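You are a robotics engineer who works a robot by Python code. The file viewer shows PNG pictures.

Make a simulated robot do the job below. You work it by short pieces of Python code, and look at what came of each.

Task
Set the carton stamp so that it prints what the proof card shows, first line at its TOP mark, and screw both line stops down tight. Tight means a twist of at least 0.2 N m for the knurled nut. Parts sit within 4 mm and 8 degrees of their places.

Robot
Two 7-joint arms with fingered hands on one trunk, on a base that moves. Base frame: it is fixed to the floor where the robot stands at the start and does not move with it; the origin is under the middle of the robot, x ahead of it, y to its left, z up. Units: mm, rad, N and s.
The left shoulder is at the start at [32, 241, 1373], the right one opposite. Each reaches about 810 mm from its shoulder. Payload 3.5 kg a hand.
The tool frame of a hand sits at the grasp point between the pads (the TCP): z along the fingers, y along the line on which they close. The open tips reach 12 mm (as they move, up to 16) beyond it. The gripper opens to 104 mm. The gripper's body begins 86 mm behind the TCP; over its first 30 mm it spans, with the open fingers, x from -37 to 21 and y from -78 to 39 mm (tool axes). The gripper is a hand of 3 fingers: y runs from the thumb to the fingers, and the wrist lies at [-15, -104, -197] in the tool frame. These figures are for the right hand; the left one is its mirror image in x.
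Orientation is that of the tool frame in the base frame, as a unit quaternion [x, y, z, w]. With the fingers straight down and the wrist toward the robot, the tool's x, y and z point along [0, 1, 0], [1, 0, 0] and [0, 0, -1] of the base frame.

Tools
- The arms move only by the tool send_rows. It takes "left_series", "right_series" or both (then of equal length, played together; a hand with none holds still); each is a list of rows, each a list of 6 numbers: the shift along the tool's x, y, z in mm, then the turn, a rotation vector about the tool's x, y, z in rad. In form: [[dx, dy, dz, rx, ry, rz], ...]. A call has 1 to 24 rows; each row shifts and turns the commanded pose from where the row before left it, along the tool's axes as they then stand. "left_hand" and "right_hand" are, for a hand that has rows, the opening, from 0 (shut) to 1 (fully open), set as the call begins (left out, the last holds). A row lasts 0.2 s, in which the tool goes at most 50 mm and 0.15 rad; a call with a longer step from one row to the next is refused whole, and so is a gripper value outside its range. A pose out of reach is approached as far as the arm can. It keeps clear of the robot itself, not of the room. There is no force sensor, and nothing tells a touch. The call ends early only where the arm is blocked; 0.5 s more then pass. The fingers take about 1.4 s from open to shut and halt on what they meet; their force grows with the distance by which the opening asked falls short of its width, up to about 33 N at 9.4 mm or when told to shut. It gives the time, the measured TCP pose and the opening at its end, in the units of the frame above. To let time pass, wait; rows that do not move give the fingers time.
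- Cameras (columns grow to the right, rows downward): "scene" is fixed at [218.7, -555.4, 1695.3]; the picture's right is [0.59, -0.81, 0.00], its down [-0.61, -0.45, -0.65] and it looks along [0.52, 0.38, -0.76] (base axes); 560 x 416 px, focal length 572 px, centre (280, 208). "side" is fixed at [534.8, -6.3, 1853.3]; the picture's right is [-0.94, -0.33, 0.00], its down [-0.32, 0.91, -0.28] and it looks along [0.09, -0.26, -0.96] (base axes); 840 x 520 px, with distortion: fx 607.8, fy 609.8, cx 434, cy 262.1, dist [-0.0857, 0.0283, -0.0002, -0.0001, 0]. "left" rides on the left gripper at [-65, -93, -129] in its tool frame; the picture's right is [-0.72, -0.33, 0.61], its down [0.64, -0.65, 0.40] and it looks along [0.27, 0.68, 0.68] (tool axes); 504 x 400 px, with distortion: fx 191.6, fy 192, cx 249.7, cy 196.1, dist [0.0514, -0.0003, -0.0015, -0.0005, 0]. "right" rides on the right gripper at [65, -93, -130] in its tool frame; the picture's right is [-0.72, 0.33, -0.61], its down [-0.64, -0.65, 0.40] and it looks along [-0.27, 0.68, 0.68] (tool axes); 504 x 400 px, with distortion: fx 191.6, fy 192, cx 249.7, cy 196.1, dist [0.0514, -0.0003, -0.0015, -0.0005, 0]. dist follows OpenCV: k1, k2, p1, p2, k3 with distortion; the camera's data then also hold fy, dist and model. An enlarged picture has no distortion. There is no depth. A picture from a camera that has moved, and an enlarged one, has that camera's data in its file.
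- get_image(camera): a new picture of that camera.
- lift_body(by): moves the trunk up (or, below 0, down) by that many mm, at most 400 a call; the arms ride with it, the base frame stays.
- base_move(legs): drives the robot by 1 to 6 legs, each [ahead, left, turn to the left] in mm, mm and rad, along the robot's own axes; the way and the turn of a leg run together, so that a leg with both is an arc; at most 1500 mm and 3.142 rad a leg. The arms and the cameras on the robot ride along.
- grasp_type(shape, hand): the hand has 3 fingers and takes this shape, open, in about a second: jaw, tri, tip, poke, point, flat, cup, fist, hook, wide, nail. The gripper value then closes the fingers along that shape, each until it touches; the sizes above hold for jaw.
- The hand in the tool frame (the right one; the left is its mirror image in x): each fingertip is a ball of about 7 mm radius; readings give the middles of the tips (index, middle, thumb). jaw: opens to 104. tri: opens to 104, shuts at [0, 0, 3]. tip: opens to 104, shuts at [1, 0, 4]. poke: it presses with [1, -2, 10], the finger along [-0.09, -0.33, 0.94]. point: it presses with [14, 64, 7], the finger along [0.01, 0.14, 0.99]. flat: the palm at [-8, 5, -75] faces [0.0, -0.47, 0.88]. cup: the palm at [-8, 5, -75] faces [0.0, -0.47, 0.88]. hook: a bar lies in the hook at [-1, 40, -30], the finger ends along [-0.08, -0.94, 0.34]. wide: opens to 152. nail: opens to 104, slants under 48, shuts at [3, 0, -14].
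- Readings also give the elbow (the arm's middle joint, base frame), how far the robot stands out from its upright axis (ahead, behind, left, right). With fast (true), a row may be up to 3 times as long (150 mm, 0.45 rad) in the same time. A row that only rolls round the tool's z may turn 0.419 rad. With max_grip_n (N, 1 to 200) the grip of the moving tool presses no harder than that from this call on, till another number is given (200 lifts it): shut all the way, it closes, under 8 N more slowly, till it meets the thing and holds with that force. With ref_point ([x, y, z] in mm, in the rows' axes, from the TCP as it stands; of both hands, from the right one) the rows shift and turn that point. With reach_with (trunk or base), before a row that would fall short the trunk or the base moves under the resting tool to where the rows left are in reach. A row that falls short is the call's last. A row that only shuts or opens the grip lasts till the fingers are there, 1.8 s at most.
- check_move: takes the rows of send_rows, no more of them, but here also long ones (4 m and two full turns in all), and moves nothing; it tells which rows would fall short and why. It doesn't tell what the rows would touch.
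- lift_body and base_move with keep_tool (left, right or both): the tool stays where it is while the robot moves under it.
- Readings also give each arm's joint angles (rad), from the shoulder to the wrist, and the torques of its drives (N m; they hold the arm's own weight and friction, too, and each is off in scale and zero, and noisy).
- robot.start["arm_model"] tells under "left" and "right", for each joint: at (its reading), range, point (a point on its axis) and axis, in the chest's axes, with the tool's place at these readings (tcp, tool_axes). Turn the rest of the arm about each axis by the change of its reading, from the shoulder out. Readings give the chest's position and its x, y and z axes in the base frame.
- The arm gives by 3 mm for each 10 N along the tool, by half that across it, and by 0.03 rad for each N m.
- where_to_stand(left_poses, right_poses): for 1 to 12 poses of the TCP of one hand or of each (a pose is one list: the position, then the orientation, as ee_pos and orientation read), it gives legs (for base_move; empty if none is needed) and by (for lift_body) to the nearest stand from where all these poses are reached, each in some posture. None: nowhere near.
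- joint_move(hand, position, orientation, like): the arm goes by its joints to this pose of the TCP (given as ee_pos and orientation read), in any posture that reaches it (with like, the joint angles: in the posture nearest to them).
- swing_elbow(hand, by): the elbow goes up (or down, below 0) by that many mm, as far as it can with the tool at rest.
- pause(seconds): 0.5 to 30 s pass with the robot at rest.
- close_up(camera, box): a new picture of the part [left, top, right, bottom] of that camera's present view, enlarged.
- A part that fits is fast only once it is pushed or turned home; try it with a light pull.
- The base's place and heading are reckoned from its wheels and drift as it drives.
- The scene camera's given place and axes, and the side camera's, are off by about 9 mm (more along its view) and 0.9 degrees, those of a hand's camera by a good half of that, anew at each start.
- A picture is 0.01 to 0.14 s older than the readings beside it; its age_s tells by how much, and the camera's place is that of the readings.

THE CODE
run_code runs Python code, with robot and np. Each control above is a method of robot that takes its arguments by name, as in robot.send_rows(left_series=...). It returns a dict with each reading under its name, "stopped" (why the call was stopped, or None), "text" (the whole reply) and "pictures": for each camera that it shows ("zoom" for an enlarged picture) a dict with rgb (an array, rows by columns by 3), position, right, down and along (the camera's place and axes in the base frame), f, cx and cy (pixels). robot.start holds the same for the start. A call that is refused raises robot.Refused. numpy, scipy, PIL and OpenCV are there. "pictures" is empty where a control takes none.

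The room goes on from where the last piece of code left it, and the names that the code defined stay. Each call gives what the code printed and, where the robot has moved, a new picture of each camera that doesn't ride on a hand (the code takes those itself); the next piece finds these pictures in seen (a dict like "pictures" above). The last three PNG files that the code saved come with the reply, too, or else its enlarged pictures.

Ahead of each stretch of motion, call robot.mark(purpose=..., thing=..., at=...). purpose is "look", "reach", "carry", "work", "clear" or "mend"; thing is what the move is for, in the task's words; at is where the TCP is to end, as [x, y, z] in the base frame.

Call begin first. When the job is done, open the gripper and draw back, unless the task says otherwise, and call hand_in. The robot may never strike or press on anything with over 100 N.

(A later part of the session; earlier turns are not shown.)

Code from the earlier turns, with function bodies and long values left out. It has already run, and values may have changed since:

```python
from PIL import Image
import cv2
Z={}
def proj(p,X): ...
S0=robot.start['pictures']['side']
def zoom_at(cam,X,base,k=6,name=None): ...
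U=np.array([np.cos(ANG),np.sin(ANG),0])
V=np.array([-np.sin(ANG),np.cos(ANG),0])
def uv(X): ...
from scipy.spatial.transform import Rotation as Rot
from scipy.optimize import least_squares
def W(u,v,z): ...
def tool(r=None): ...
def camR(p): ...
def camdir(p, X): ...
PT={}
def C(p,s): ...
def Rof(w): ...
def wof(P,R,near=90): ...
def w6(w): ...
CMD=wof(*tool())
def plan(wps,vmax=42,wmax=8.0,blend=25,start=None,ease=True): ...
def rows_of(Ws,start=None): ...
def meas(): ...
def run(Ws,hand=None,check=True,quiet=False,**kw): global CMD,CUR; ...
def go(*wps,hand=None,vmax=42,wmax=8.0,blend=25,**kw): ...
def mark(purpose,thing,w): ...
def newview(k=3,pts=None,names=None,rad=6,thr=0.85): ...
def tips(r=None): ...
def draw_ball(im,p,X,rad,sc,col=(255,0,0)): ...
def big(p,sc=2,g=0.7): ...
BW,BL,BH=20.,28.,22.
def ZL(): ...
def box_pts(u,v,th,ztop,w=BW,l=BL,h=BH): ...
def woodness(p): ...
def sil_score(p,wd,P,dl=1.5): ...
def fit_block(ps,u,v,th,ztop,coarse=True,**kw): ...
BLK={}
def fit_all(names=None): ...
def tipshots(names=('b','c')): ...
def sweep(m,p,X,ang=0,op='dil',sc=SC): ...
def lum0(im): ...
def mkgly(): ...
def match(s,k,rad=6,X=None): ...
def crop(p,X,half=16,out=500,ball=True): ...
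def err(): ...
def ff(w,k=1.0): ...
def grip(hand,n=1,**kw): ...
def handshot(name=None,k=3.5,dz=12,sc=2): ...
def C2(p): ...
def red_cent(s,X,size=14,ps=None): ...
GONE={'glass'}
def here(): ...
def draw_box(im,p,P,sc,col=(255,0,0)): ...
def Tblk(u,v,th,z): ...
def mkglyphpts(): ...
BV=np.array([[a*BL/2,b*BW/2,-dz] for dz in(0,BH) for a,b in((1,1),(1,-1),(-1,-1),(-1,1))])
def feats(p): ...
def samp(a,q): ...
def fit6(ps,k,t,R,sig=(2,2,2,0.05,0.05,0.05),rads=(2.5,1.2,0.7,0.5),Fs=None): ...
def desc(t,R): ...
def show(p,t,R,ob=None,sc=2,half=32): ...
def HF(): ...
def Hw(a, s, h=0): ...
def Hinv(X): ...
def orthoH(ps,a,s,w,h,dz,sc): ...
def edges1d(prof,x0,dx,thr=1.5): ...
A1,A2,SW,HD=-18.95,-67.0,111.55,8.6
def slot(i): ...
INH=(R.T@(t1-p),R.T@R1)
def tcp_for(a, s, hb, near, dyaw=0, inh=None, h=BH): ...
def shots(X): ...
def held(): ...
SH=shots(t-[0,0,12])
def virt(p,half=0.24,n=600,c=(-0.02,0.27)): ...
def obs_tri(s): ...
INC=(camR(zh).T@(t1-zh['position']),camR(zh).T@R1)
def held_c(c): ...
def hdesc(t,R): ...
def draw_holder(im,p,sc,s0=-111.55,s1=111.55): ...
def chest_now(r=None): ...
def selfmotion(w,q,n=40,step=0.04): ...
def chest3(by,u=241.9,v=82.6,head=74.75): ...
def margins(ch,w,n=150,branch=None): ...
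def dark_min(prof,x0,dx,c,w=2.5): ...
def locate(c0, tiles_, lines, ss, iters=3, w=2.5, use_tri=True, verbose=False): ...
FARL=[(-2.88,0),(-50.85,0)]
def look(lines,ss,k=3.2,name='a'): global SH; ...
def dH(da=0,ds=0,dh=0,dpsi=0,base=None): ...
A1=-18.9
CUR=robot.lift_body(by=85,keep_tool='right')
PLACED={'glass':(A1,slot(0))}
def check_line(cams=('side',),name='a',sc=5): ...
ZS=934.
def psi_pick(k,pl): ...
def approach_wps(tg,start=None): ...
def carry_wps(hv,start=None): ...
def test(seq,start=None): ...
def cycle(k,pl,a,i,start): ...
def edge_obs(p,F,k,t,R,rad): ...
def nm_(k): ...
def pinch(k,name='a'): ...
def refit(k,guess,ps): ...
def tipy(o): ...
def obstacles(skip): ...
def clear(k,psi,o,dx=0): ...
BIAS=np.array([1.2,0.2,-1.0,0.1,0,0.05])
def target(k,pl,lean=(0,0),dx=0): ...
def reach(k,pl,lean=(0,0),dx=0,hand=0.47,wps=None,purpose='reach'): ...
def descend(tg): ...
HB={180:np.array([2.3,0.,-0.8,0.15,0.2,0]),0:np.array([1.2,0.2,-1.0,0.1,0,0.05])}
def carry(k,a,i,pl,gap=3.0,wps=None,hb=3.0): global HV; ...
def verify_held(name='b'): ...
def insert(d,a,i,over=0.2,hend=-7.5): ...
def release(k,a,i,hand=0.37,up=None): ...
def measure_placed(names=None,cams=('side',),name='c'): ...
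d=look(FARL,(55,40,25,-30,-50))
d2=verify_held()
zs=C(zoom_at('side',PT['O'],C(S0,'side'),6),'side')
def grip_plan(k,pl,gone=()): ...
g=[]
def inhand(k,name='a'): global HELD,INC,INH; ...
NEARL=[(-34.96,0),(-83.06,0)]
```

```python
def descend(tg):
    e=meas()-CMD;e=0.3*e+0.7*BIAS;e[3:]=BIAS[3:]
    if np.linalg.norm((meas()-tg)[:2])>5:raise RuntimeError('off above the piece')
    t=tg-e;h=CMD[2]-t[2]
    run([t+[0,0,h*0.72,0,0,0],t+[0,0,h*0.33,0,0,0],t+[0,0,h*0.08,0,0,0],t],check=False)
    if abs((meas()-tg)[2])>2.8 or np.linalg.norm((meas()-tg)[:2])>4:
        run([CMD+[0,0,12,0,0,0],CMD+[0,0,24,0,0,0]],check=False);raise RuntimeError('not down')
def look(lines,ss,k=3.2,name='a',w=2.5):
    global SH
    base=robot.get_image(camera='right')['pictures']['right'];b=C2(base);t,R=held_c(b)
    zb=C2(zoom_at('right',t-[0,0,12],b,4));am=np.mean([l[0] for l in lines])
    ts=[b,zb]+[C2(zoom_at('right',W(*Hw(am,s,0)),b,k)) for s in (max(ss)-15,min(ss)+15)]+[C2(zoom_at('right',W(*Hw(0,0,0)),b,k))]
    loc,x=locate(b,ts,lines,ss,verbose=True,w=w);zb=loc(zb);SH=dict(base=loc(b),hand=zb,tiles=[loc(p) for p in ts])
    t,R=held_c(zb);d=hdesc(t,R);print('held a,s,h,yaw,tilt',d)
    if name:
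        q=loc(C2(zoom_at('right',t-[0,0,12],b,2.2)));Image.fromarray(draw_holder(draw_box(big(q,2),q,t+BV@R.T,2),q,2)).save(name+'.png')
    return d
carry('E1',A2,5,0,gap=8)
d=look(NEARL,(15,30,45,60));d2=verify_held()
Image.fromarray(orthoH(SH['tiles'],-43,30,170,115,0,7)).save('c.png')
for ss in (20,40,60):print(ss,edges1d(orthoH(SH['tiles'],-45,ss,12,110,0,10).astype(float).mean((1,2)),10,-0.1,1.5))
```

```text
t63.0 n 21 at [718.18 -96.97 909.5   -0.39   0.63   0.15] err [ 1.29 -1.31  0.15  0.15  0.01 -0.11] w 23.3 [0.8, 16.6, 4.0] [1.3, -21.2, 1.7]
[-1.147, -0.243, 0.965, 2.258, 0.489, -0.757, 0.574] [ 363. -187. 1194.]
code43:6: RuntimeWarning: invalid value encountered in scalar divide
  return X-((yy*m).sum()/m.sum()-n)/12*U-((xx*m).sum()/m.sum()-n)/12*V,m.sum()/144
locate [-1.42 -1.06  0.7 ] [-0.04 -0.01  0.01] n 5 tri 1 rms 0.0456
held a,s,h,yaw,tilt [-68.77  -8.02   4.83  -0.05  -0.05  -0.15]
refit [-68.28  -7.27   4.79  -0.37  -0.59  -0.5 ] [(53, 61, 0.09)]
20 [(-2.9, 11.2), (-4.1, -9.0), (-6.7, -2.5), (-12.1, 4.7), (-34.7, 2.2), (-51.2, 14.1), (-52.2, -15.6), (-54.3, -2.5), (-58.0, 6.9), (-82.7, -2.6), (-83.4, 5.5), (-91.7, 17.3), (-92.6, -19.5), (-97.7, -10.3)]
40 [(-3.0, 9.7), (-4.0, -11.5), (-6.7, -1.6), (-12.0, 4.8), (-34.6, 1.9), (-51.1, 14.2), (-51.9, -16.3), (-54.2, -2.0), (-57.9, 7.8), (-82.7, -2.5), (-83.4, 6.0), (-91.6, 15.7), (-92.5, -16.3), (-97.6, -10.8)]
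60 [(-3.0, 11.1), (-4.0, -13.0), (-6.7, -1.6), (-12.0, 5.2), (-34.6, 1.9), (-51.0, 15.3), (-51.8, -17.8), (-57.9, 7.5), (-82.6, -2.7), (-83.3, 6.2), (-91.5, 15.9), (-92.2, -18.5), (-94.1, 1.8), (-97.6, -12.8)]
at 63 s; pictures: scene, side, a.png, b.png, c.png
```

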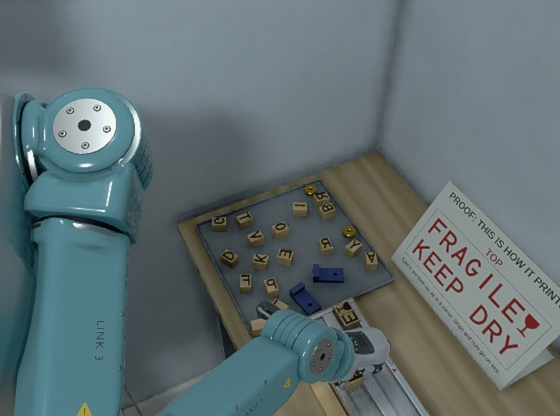

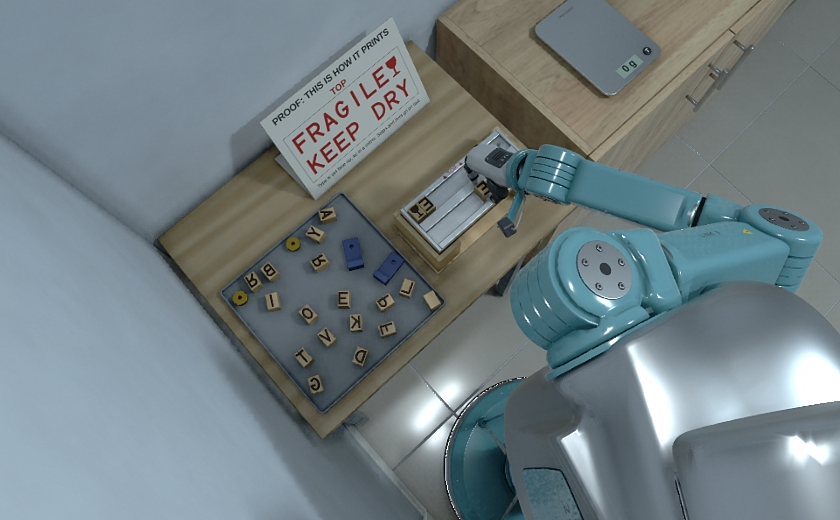

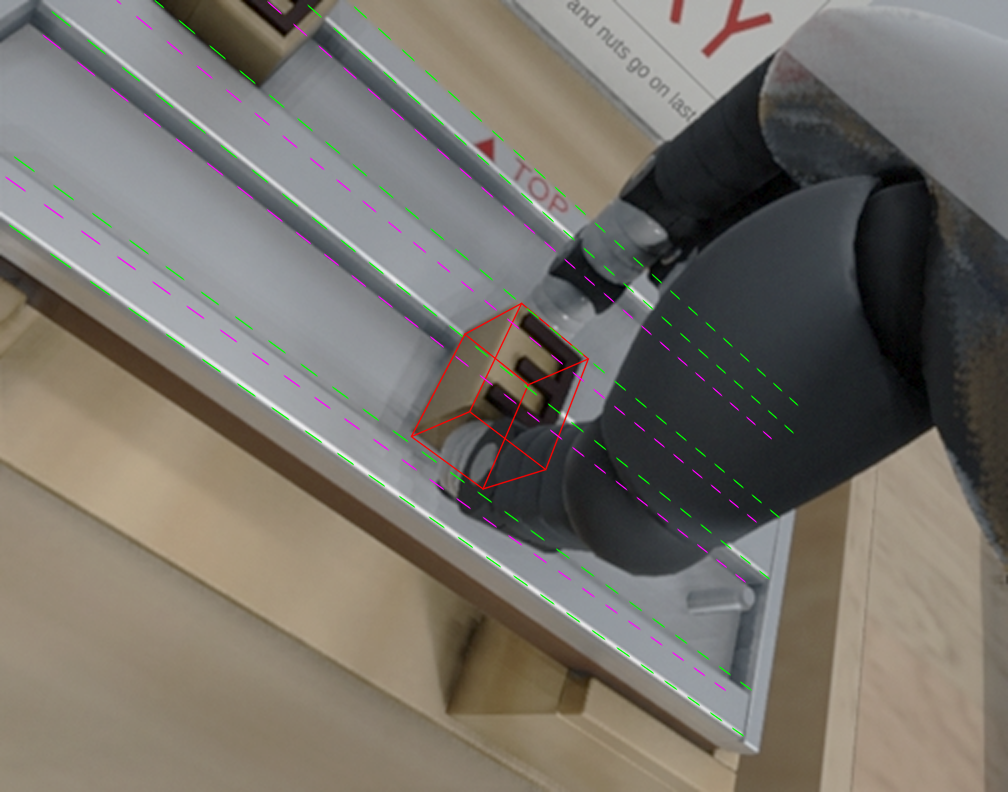

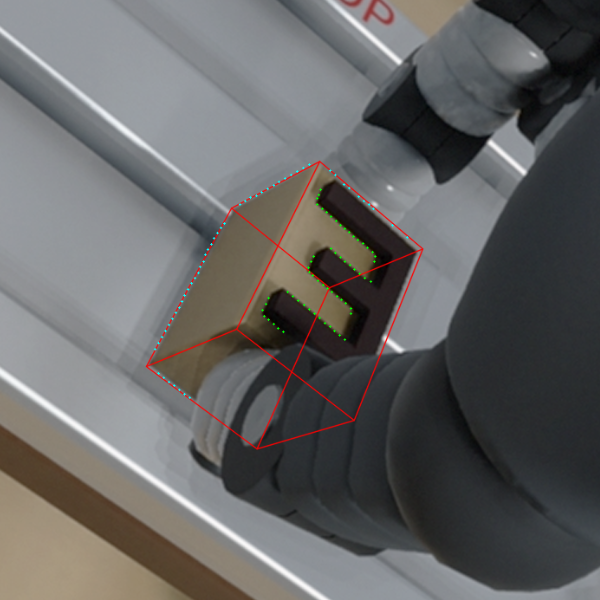

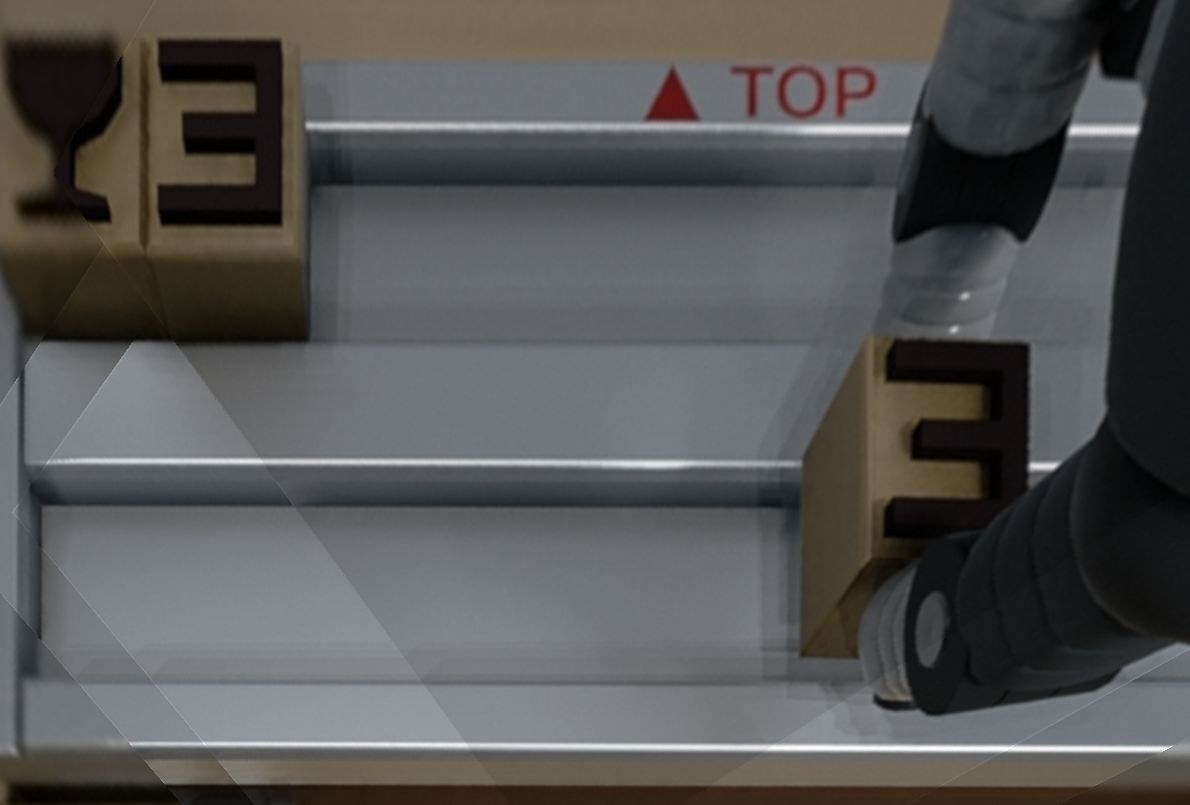

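```python
import inspect
def locate(c0,tiles_,lines,ss,iters=3,w=2.5,use_tri=True,verbose=False):
    yaw=np.radians(HF()[1]);Ah=np.cos(yaw)*U+np.sin(yaw)*V;Sh=-np.sin(yaw)*U+np.cos(yaw)*V;Zh=np.array([0,0,1.]);M=np.stack([Ah,Sh,Zh],1)
    x=np.zeros(6)
    def mv(p,x):
        q=dict(p);Rm=Rot.from_rotvec(M@x[3:]).as_matrix();q['position']=p['position']+M@x[:3]
        q['right'],q['down'],q['along']=Rm@p['right'],Rm@p['down'],Rm@p['along'];return q
    def pick(ps,X,mg):
        b=None
        for p in ps:
            if (X-p['position'])@p['along']<30:continue
            q=proj(p,X+np.array([[mg,0,0],[-mg,0,0],[0,mg,0],[0,-mg,0]]))
            if np.all(q>=0) and np.all(q<np.array(p['rgb'].shape[1::-1])-1) and (b is None or p['f']>b['f']):b=p
        return b
    for it in range(iters):
        ps=[mv(p,x) for p in tiles_];ob=[]
        for l in lines:
            a,h=l[:2];sg=l[2] if len(l)>2 else 1
            for s in ss:
                p=pick(ps,W(*Hw(a,s,h)),6)
                if p is None:continue
                im=orthoH([p],a,s,8,12,h,10).astype(float);cen=im[45:75]
                if np.mean(cen[...,0]>cen[...,2]+4)>0.15 or cen.mean()<45:continue   # wood or finger in the way
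                pr=sg*im.mean((1,2));m,q=dark_min(pr,a+6,-0.1,a,w if it==0 else 1.0)
                if q>1.0:ob.append((0,camdir(p,W(*Hw(m,s,h))),np.array([a,s,h])))
        if use_tri:
            for nm in ('triL','triR'):
                p=pick(ps,PT[nm],7)
                if p is None:continue
                X=PT[nm]
                with np.errstate(all='ignore'):
                    for _ in range(2):
                        X,ar=red_cent(None,X,12,[p])
                        if not ar>5:break
                if 22<ar<40:ob.append((1,camdir(p,X),Hinv(uv(PT[nm]))))
        def f(x):
            c=mv(c0,x);R=camR(c);e=[]
            for ty,d,T in ob:
                dd=R@np.r_[d,1];z=HF()[0][2]+T[2];X=Hinv(uv(c['position']+dd*(z-c['position'][2])/dd[2]))
                e+=[X[0]-T[0]]+([X[1]-T[1]] if ty else [])
            return np.r_[np.array(e)/0.12,x/np.array([1.5,1,1,.0015,.0015,.003])]
        sol=least_squares(f,x,loss='soft_l1',x_scale=[1,1,1,.003,.003,.003]);x=sol.x
    if verbose:print('locate',x[:3],np.degrees(x[3:]),'n',len(ob),'tri',sum(o[0] for o in ob),'rms %.2f'%(np.sqrt(np.mean(sol.fun[:-6]**2))*0.12 if ob else -1))
    global NOB;NOB=len(ob)
    return (lambda p:mv(p,x)),x
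NEARL=[(-3.4,0,-1),(-51.45,0,-1),(-91.95,0,-1),(-83.06,0,1)]
def adopt(z=None):
    # take the refitted pose as the pose in the hand
    global INC
    z=SH['hand'];t,R=held_c(z);t1,R1,inf,ob=fit6([z],HELD,t,R,sig=(0.6,1.5,0.4,0.03,0.03,0.05),rads=(2,1.2,0.8,0.5))
    INC=(camR(z).T@(t1-z['position']),camR(z).T@R1);d=hdesc(t1,R1);print('refit',d,inf);Image.fromarray(show(z,t1,R1,ob[0],half=40)).save('b.png');return d
d=look(NEARL,(15,30,45,60));d=adopt()
insert(d,A2,5,over=-8)
d=look(NEARL,(15,30,45,60));d=adopt()
```

```text
locate [-1.52 -1.39  0.86] [-0.04 -0.    0.15] n 16 tri 1 rms 0.06
held a,s,h,yaw,tilt [-68.73  -8.14   4.97   0.08  -0.04  -0.14]
refit [-68.12  -7.46   4.73  -0.19  -0.54  -0.57] [(56, 58, 0.08)]
t64.3 n 5 at [719.65 -96.32 896.2   -0.29   0.59   0.31] err [ 1.65 -1.68 -0.92  0.25 -0.02  0.04] w 23.3 [0.8, 16.6, 4.0] [1.3, -21.2, 1.7]
locate [-1.66 -1.21  1.82] [-0.03 -0.    0.12] n 16 tri 1 rms 0.13
held a,s,h,yaw,tilt [-66.73  -6.6   -8.09  -0.09  -0.56  -0.59]
refit [-66.71  -6.88  -8.29  -0.14  -0.44  -0.01] [(57, 62, 0.09)]
at 64 s; pictures: scene, side, a.png, b.png
```

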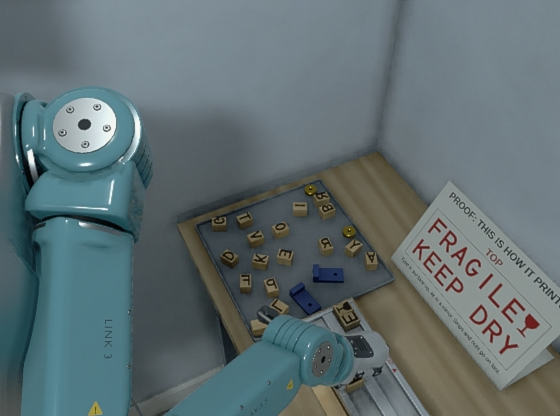

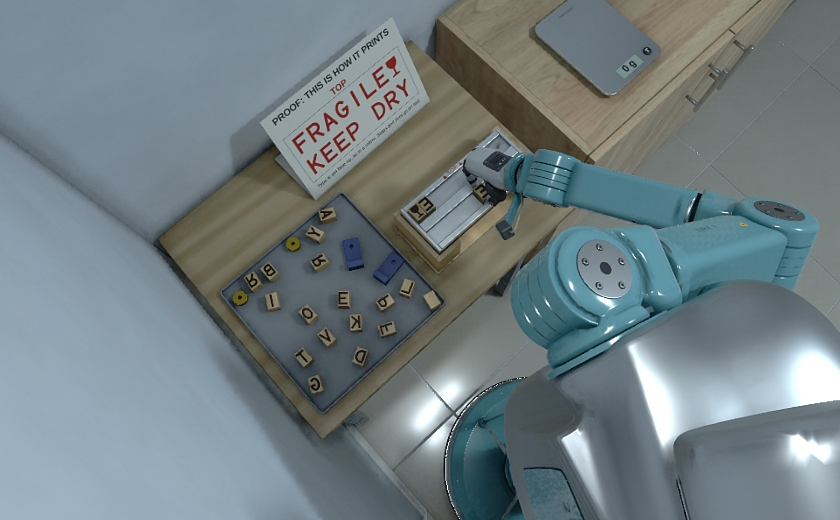

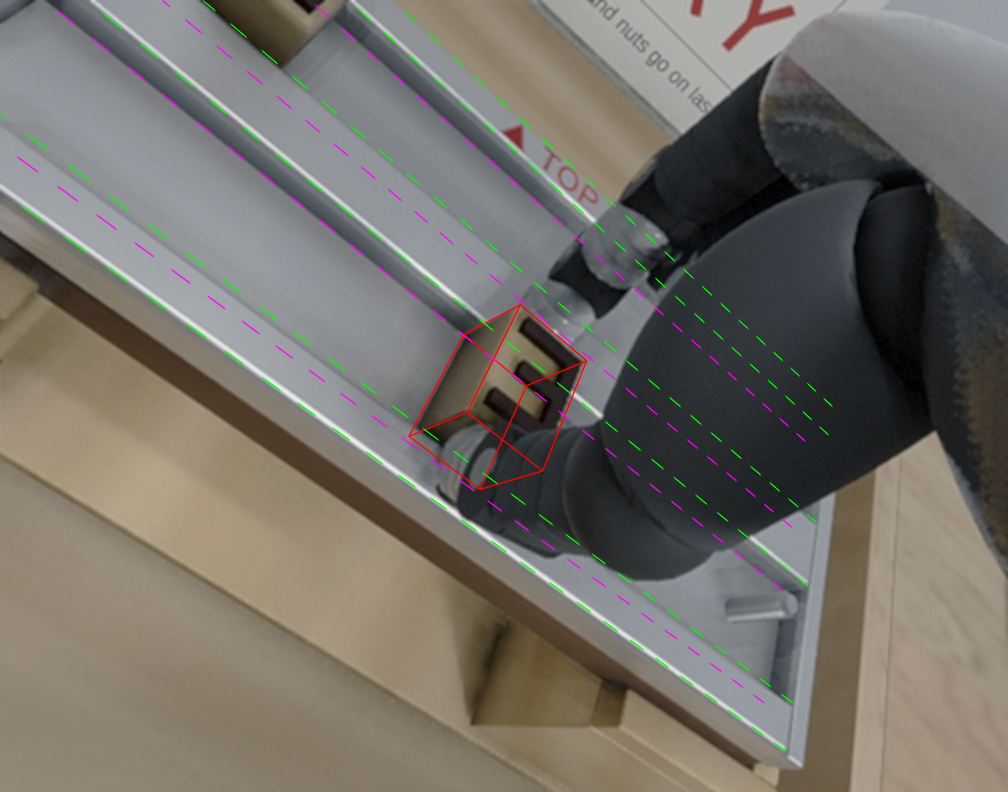

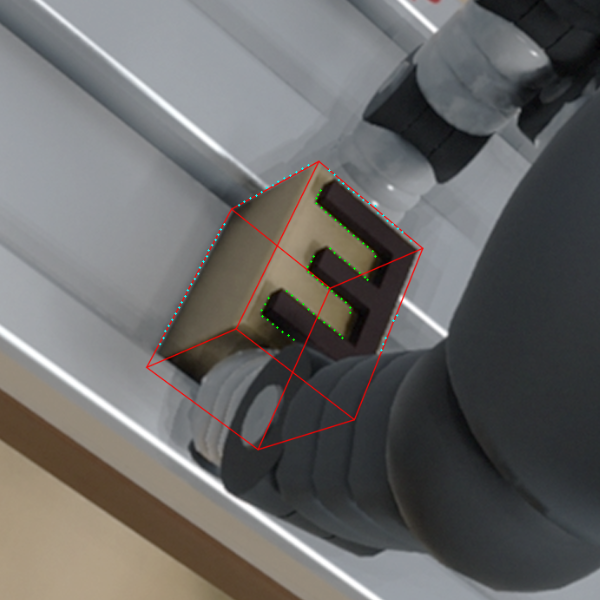

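```python
HB[0]=np.array([0.2,-0.7,0.4,0.1,0,0.05]);HB[180]=np.array([1.0,-1.0,-0.6,0.15,0.0,0])
def release(k,a,i,hand=0.37,s=None):
    mark('clear',nm_(k),dH(0,0,36));grip(hand);PLACED[k]=(a,slot(i) if s is None else s)
def leave(wps):
    # rise straight out of the line before heading off
    def f(tg,start=None):
        c=CMD.copy();u1=c+[0,0,22,0,0,0];u2=c.copy();u2[2]=ZS+6
        return [u1,u2]+wps(tg,u2)
    return f
def reach(k,pl,lean=(0,0),dx=0,hand=0.41,wps=None,purpose='reach',dy=0.6):
    tg=target(k,pl,lean,dx);tg[:3]+=uv(Rof(tg)@[0,dy-0.6,0]);t=tg-BIAS;pre=t+[0,0,24,0,0,0]
    if CMD[2]<ZS-10 and CMD[1]<60:
        rise=np.array([CMD+[0,0,9,0,0,0],CMD+[0,0,24,0,0,0]]);s0=rise[-1];u2=s0.copy();u2[2]=ZS+4
        wp=[u2]+(wps or approach_wps)(t,u2)[:-1];wp[-1][2]=max(wp[-1][2],pre[2]+14);P=plan(wp+[pre],blend=20,start=s0)
        t_=robot.check_move(right_series=rows_of(np.vstack([rise,P])[:24]))['text']
        if 'every row' not in t_:raise RuntimeError(t_[:300])
        if hand is not None and abs(hand-OPEN)>0.005: run(np.vstack([rise,P[:1]]),check=False,quiet=True);P=P[1:]
        else: P=np.vstack([rise,P]);hand=None
    else:
        wp=(wps or approach_wps)(t)[:-1];wp[-1][2]=max(wp[-1][2],pre[2]+14);P=plan(wp+[pre],blend=20)
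    mark(purpose,nm_(k),tg);run(P,hand=hand);descend(tg)
release('E1',A2,5,hand=0.41,s=d[1]);OPEN=0.41
reach('Y',0,hand=0.41);pinch('Y')
```

```text
t65.8 n 1 at [718.72 -94.77 896.5   -0.45   0.53   0.21] err [ 0.72 -0.13 -0.62  0.1  -0.08 -0.05] w 46.0 [1.3, 29.8, 4.2] [-0.2, -29.0, 2.7]
t68.8 n 12 at [878.48 158.97 850.    19.42  -0.06   0.15] err [ 0.19  0.43  0.34 -0.09 -0.06  0.2 ] w 44.0 [1.2, 28.8, 4.1] [-0.2, -29.0, 2.7]
t69.8 n 4 at [880.46 158.21 825.8   19.42  -0.06   0.15] err [ 1.88 -0.27  0.54 -0.09 -0.06  0.2 ] w 44.0 [1.2, 28.8, 4.1] [-0.2, -29.0, 2.7]
t71.5 n 1 at [880.38 158.16 825.8   19.42  -0.06   0.15] err [ 1.79 -0.32  0.54 -0.09 -0.06  0.2 ] w 21.0 [-0.1, 15.5, 4.2] [0.0, -20.5, 2.5]
in hand [ 1.52 -0.47  5.24] yc -1.7 pose [879.08 158.97 820.66  20.07   0.43  -0.42] map [878.92 158.55  19.62] [(82, 74, 0.06)]
at 71 s; pictures: scene, side, a.png
```

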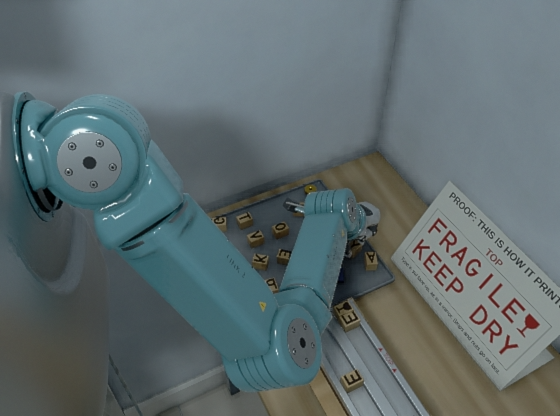

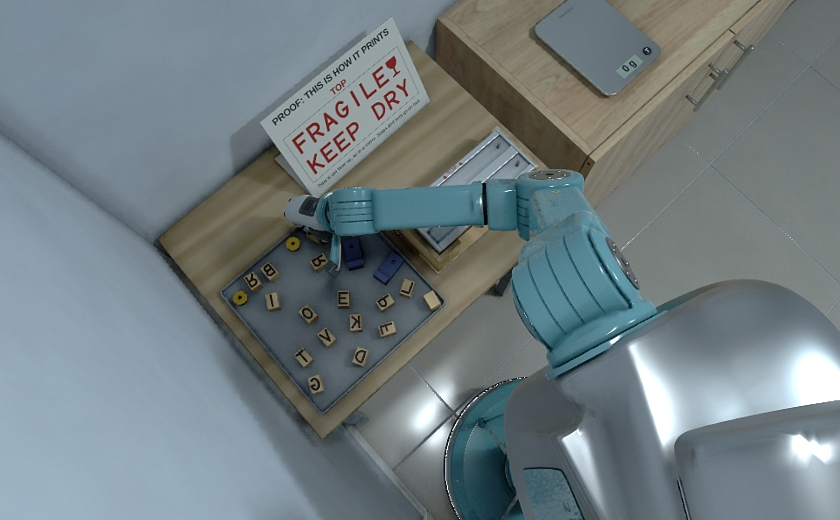

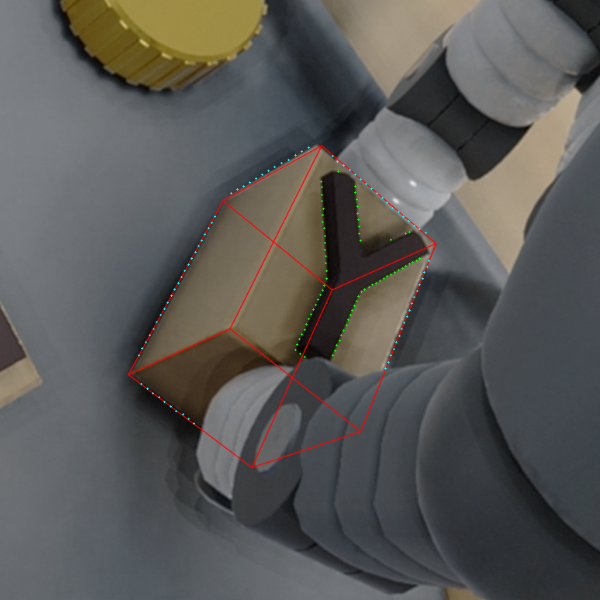

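```python
carry('Y',A2,0,0)
d=look(NEARL,(60,40,20,-20,-40));d=adopt()
def upd_holder():
    # the stamp has play in its cradle: follow it with the side camera
    global HOFF
    base=C(S0,'side');ps=[C(zoom_at('side',W(*Hw(-43,s,0)),base,5.5),'side') for s in (-70,0,70)];Z['Hside']=ps;ob=[]
    for a in (-3.3,-51.3,-91.75):
        for s in np.arange(-100,101,20):
            im=orthoH(ps,a,s,8,8,0,10).astype(float);pr=-im.mean((1,2));m,q=dark_min(pr,a+4,-0.1,a,2.0)
            if q>4 and im.mean()>90 and np.mean(im[...,0]>im[...,2]+4)<0.1:ob.append((s,m-a))
    ob=np.array(ob);x=least_squares(lambda x:np.r_[x[0]-x[1]*ob[:,0]-ob[:,1],x[1]*10],[0,0],loss='soft_l1',f_scale=0.1).x
    ds=[]
    for a,s0 in ((-25,-107.5),(-75,-107.5)):
        im=orthoH(ps,a,s0,6,4,0,10).astype(float);g=np.gradient(cv2.GaussianBlur(im.mean((0,2))[:,None],(0,0),1.5)[:,0]);i=g.argmin()
        if g[i]<-7 and im.mean()>70:ds.append(s0+3-0.1*i-s0-(a+43)*x[1]*0)
    dsm=np.mean(ds) if ds else 0
    new={nm:W(*Hw(*(Hinv(uv(PT[nm]))+[x[0]-x[1]*Hinv(uv(PT[nm]))[1],dsm,0]))) for nm in ('triL','triR')};PT.update(new)
    print('holder moved a %.2f s %.2f yaw %.2f'%(x[0],dsm,np.degrees(x[1])),len(ob),ds)
upd_holder()
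zs=C(zoom_at('side',held_c(SH['hand'])[0],C(S0,'side'),6),'side');t,R=held_c(SH['hand']);t1,R1,inf,ob=fit6([zs],HELD,t,R,sig=(2,2,0.2,0.01,0.01,0.05));print('side',hdesc(t1,R1),inf)
Image.fromarray(show(zs,t1,R1,ob[0],half=50)).save('c.png')
```

```text
t73.9 n 10 at [717.69   7.02 909.9   -0.14  -0.61   0.77] err [ 1.85 -1.15  0.31 -0.13 -0.33  0.12] w 22.3 [-0.1, 15.5, 4.2] [-0.6, -22.1, 3.4]
[-1.087, -0.028, 0.679, 2.428, 0.033, -1.033, 1.049] [ 421. -198. 1172.]
locate [-2.44  0.    1.7 ] [-0.03 -0.02  0.14] n 8 tri 0 rms 0.03
held a,s,h,yaw,tilt [-66.93  97.52   2.71  -0.19  -0.21  -0.26]
refit [-66.67  97.42   2.27   0.27  -0.82  -0.34] [(69, 74, 0.08)]
holder moved a 0.11 s 0.20 yaw -0.03 8 [np.float64(0.09999999999999432), np.float64(0.29999999999999716)]
side [-66.7   97.43   2.27  -0.04  -0.92  -0.18] [(49, 41, 0.06)]
at 74 s; pictures: scene, side, a.png, b.png, c.png
```

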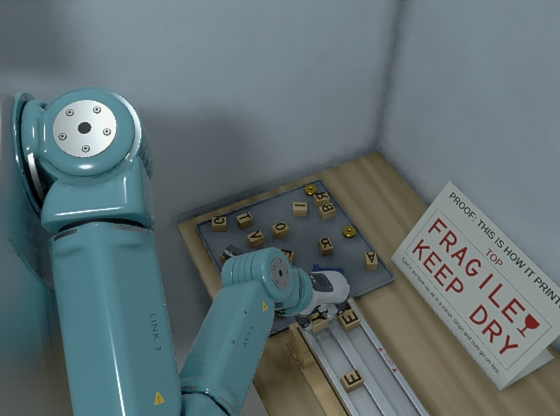

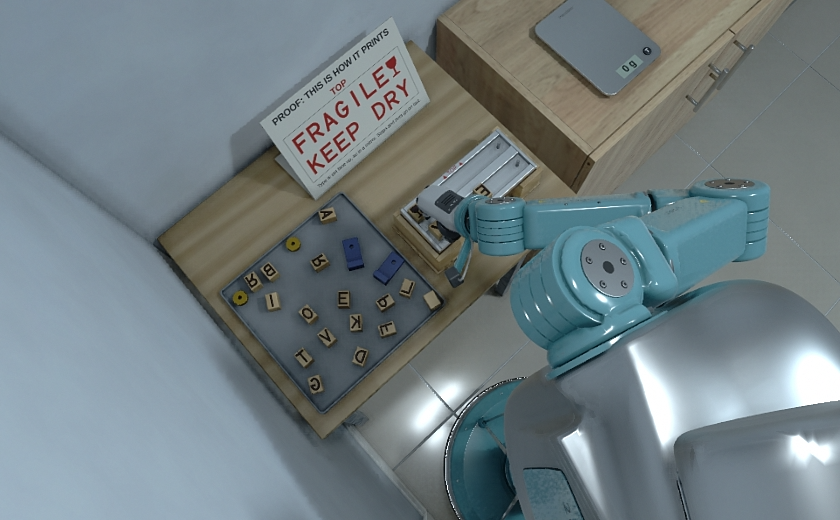

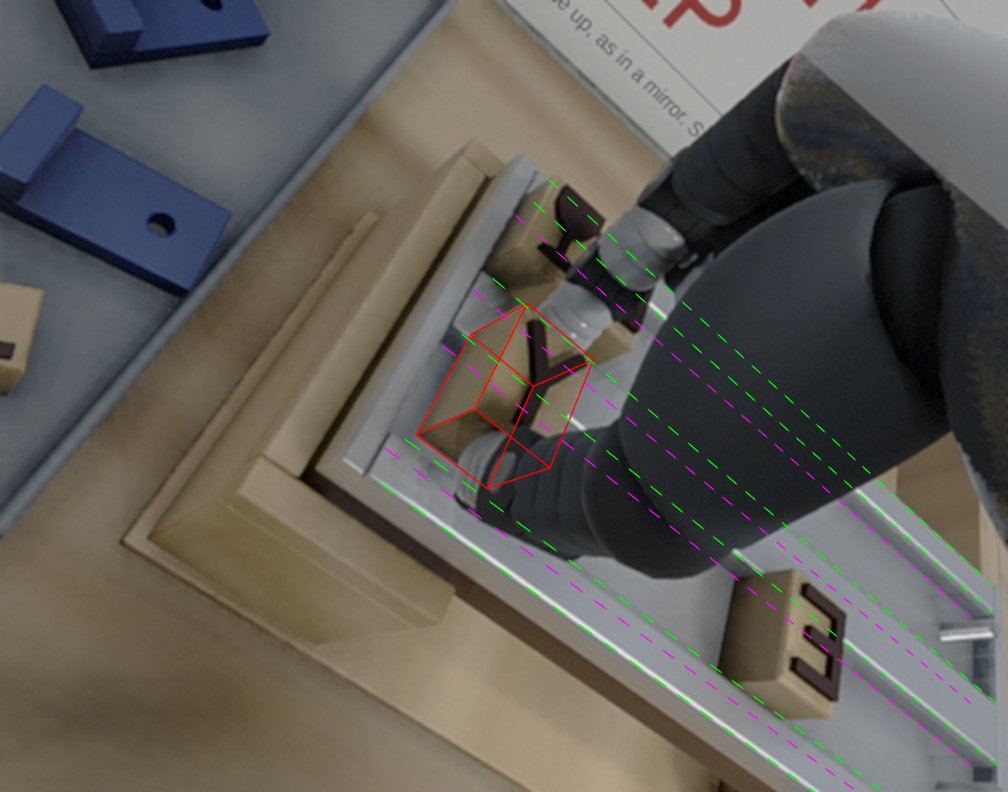

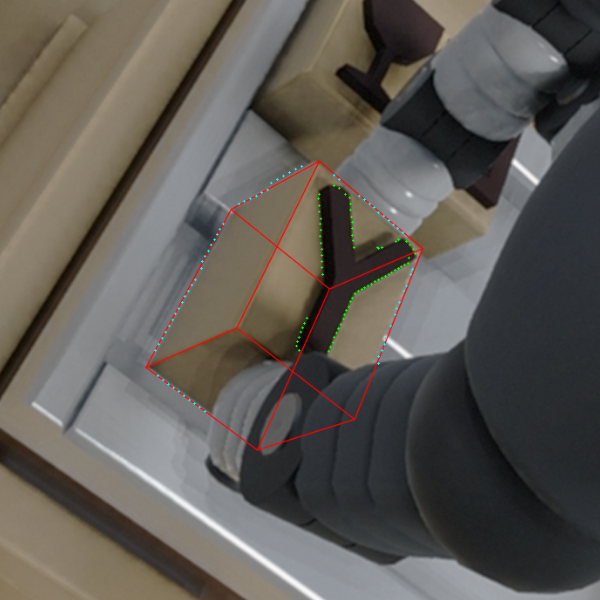

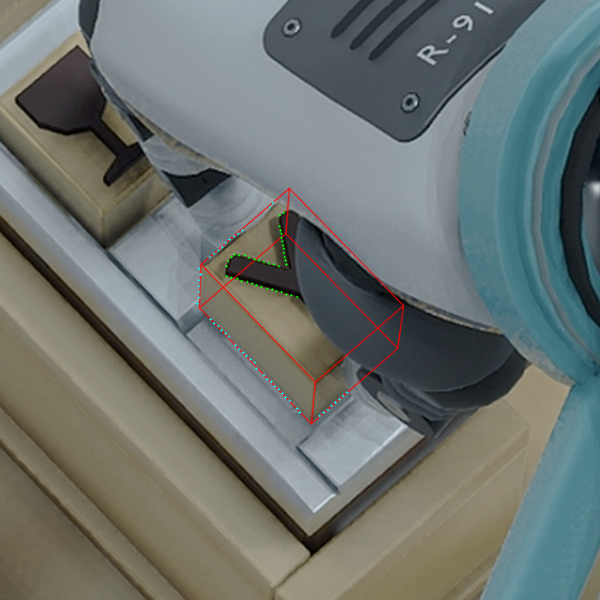

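```python
def sidefit(name='c'):
    t,R=held_c(SH['hand']);zs=C(zoom_at('side',t,C(S0,'side'),6),'side')
    try:t1,R1,inf,ob=fit6([zs],HELD,t,R,sig=(2,2,0.2,0.01,0.01,0.05))
    except Exception: return None
    d=hdesc(t1,R1);print('side',d,inf)
    if name:Image.fromarray(show(zs,t1,R1,ob[0],half=50)).save(name+'.png')
    return d if inf[0][0]>=25 and (inf[0][1]>=20 or HELD=='sp') else None
def measure(lines,ss):
    d=look(lines,ss);d=adopt();ds=sidefit()
    if NOB<5:raise RuntimeError('rails not found')
    if ds is not None:
        if np.abs(ds-d)[:2].max()>1.8:raise RuntimeError('cameras disagree')
        d[0]=(d[0]+ds[0])/2;d[1]=ds[1]
    return d
insert(hdesc(t1,R1),A2,0)
d=measure(NEARL,(60,40,20,-20,-40))
```

```text
t75.1 n 5 at [716.62  11.2  899.2    0.06  -0.51   0.71] err [ 1.14 -1.28 -0.62  0.07 -0.23  0.06] w 22.2 [-0.1, 17.3, 3.9] [-0.3, -21.0, 2.9]
locate [-0.2  -0.    1.23] [-0.02 -0.02 -0.  ] n 7 tri 0 rms 0.02
held a,s,h,yaw,tilt [-66.89 101.15  -7.48   0.21  -0.88  -0.16]
refit [-66.39 100.72  -7.43   0.6   -0.86   0.78] [(43, 85, 0.1)]
side [-66.78 101.17  -7.44   0.02  -0.82   0.7 ] [(27, 40, 0.06)]
at 75 s; pictures: scene, side, a.png, b.png, c.png
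```

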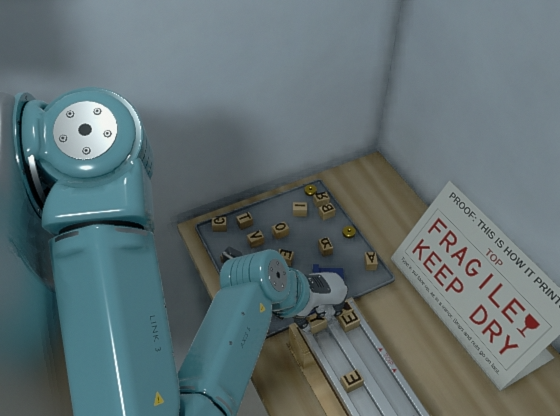

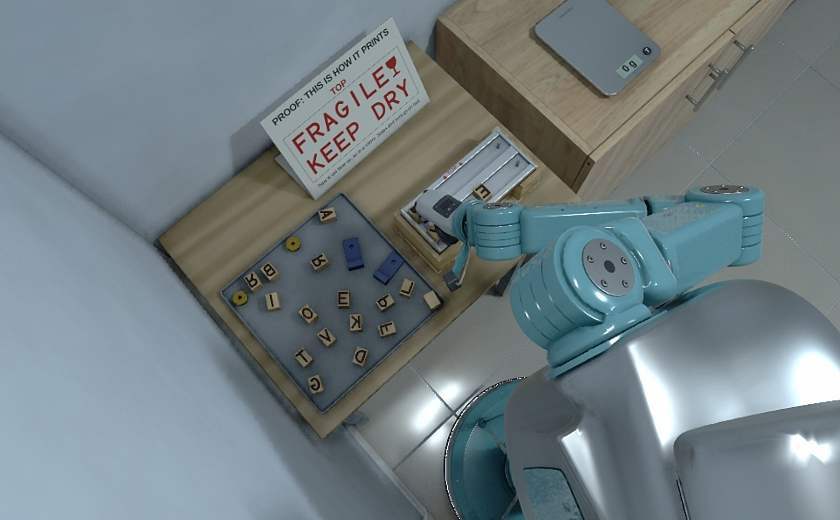

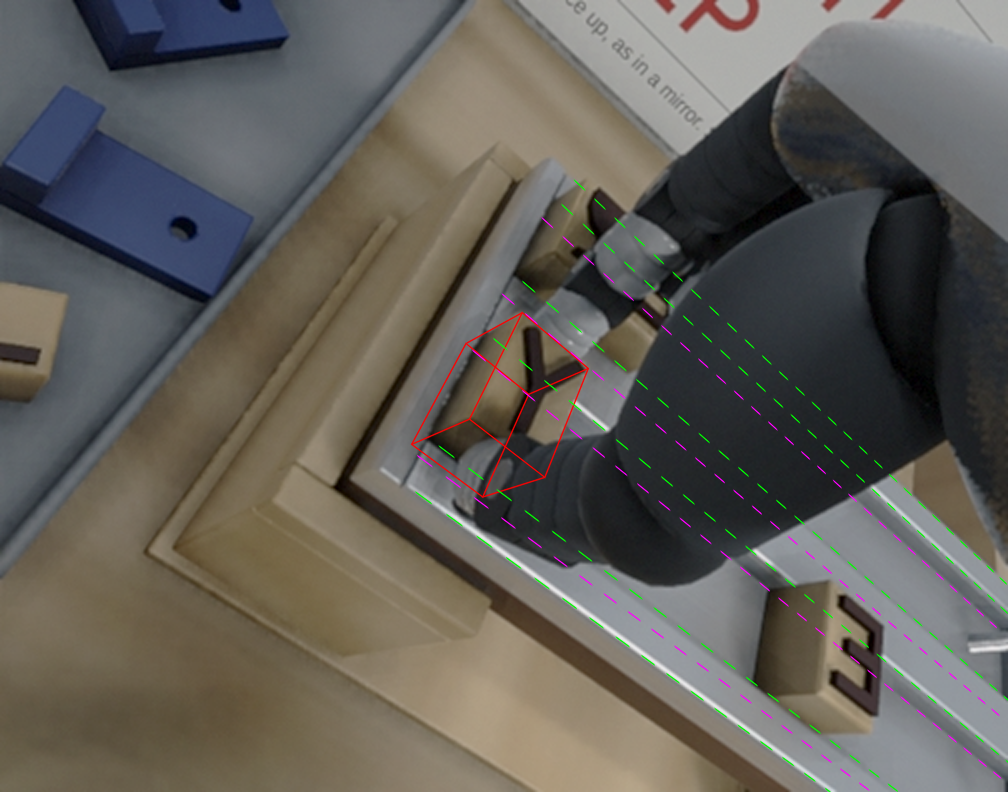

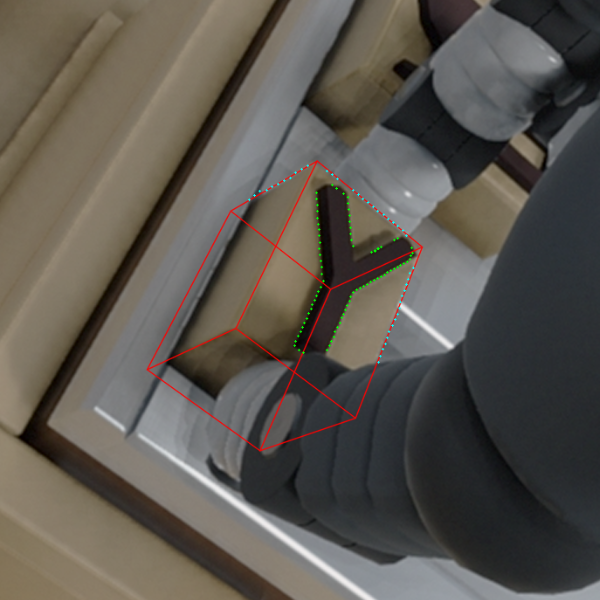

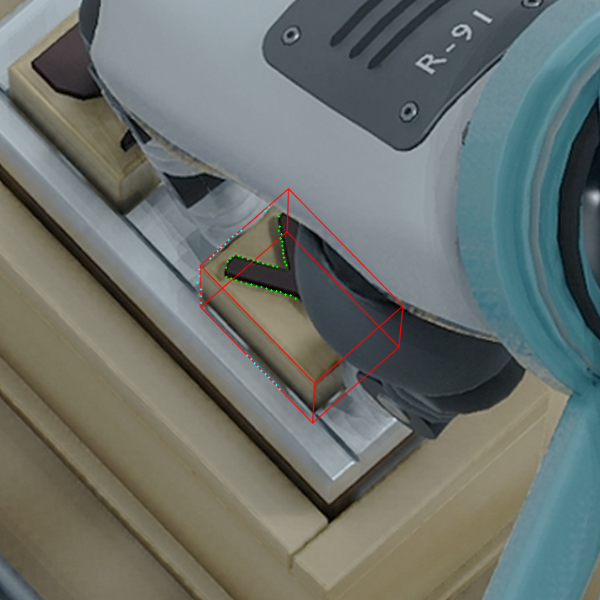

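```python
release('Y',A2,0,hand=0.32);OPEN=0.32
print(grip_plan('Rb',0))
reach('Rb',0,hand=0.41);pinch('Rb')
```

```text
t76.6 n 1 at [717.47  11.31 898.6    0.06  -0.41   0.65] err [ 1.98 -1.17 -1.22  0.07 -0.14 -0.  ] w 31.9 [-0.4, 23.6, 4.7] [-0.2, -25.6, 3.0]
(np.float64(0.41), 0, np.float64(0.5), array([ 8. ,  6. , 38.6, 22.5]))
t80.6 n 12 at [832.85 186.52 847.8   82.32   0.32   0.17] err [ 1.38 -0.02 -1.86 -0.12  0.32  0.22] w 39.6 [-0.2, 28.1, 3.9] [-0.8, -29.2, 3.2]
t81.8 n 4 at [833.81 185.55 825.    82.68   0.23   0.04] err [ 2.39 -1.05 -0.92  0.24  0.23  0.09] w 39.6 [-0.2, 28.1, 3.9] [-0.8, -29.2, 3.2]
t83.3 n 1 at [833.94 185.51 825.1   82.68   0.21   0.15] err [ 2.53 -1.09 -0.82  0.24  0.21  0.2 ] w 23.0 [0.0, 17.1, 4.0] [-0.4, -21.3, 2.6]
in hand [ 0.44 -0.45  4.05] yc -1.3 pose [833.21 185.03 820.65  83.57   0.23  -0.88] map [832.59 186.14  82.54] [(63, 73, 0.09)]
at 83 s; pictures: scene, side, a.png
```

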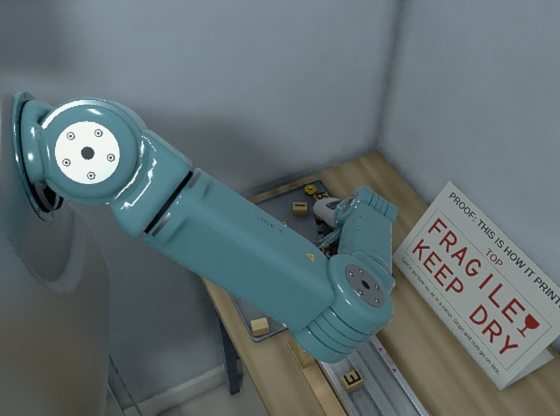

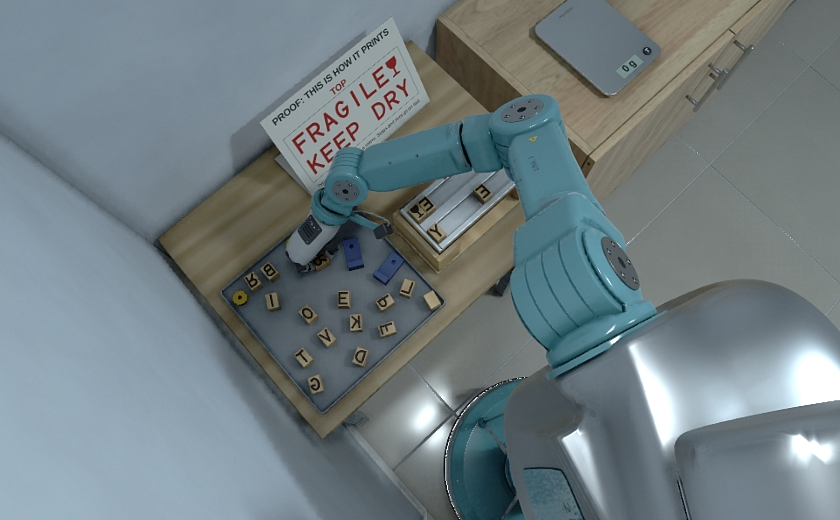

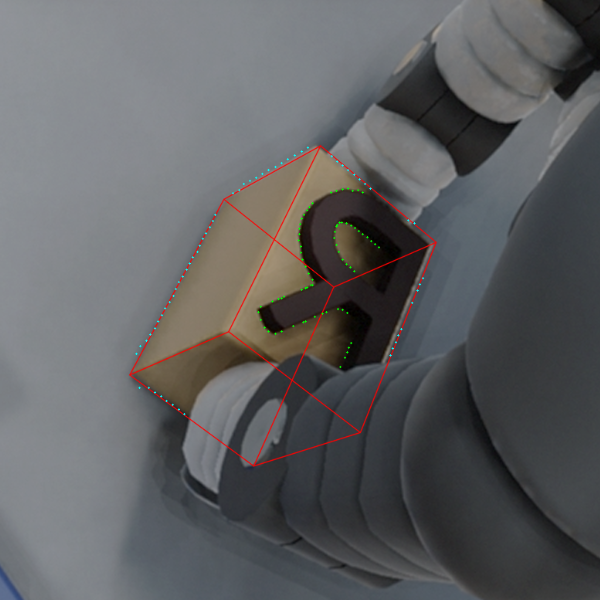

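```python
def carry(k,a,i,pl,gap=3.0,wps=None,hb=3.0,ov=9,slow=0):
    global HV
    hv=tcp_for(a,slot(i)-gap,hb,pl);mark('carry',nm_(k),tcp_for(a,slot(i),-HD,pl));HV=hv-HB[pl]
    wp=(wps or carry_wps)(HV)[:-1];wp[-1]=dH(0,-ov,3,base=wp[-1]);pre=dH(0,-ov*0.6,19,base=HV)
    P1=plan(wp+[pre],blend=14)
    run(np.vstack([P1]+[dH(0,-ov*0.5,17,base=HV)]*slow+[dH(0,-ov*0.25,8,base=HV),HV]));print(CUR['right_joint angles'],uv(CUR['right_elbow']).round())
def ok_hover(d,a,i):
    if abs(d[0]-a)>4 or not(-1<slot(i)-d[1]<16) or abs(d[3])>3 or np.abs(d[4:]).max()>3 or not 0.5<d[2]<7:raise RuntimeError('hover off')
carry('Rb',A2,1,0)
d=measure(NEARL,(50,35,20,-30,-50));ok_hover(d,A2,1)
insert(d,A2,1)
d=measure(NEARL,(50,35,20,-30,-50))
```

```text
t86.7 n 15 at [716.41 -11.84 906.7   -0.2    0.79   0.19] err [ 0.09 -1.27 -1.68  0.1  -0.24  0.09] w 23.0 [0.0, 17.1, 4.0] [-0.4, -21.3, 2.6]
[-1.061, -0.12, 0.775, 2.403, 0.155, -0.986, 0.887] [ 395. -189. 1170.]
locate [-1.28  0.    1.55] [-0.03 -0.02  0.07] n 8 tri 0 rms 0.38
held a,s,h,yaw,tilt [-67.28  77.94   3.11  -0.04  -0.29  -0.14]
refit [-67.38  78.19   2.78   0.17  -0.19  -0.59] [(37, 71, 0.1)]
side [-67.53  78.47   2.78  -0.6   -0.4   -0.66] [(29, 81, 0.07)]
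t88.1 n 5 at [717.41  -8.38 896.9   -0.2    0.79   0.19] err [ 0.68 -1.09 -1.2   0.1  -0.24  0.09] w 22.3 [0.0, 17.1, 4.0] [-0.4, -21.3, 2.6]
locate [-0.56 -0.    1.89] [-0.03 -0.03  0.01] n 8 tri 0 rms 0.34
held a,s,h,yaw,tilt [-67.03  82.08  -7.73   0.26  -0.07  -0.55]
refit [-67.07  82.5   -7.74  -0.34   0.07  -1.02] [(30, 72, 0.1)]
side [-67.02  81.69  -7.75  -0.68  -0.14  -1.11] [(26, 78, 0.08)]
at 88 s; pictures: scene, side, a.png, b.png, c.png
```

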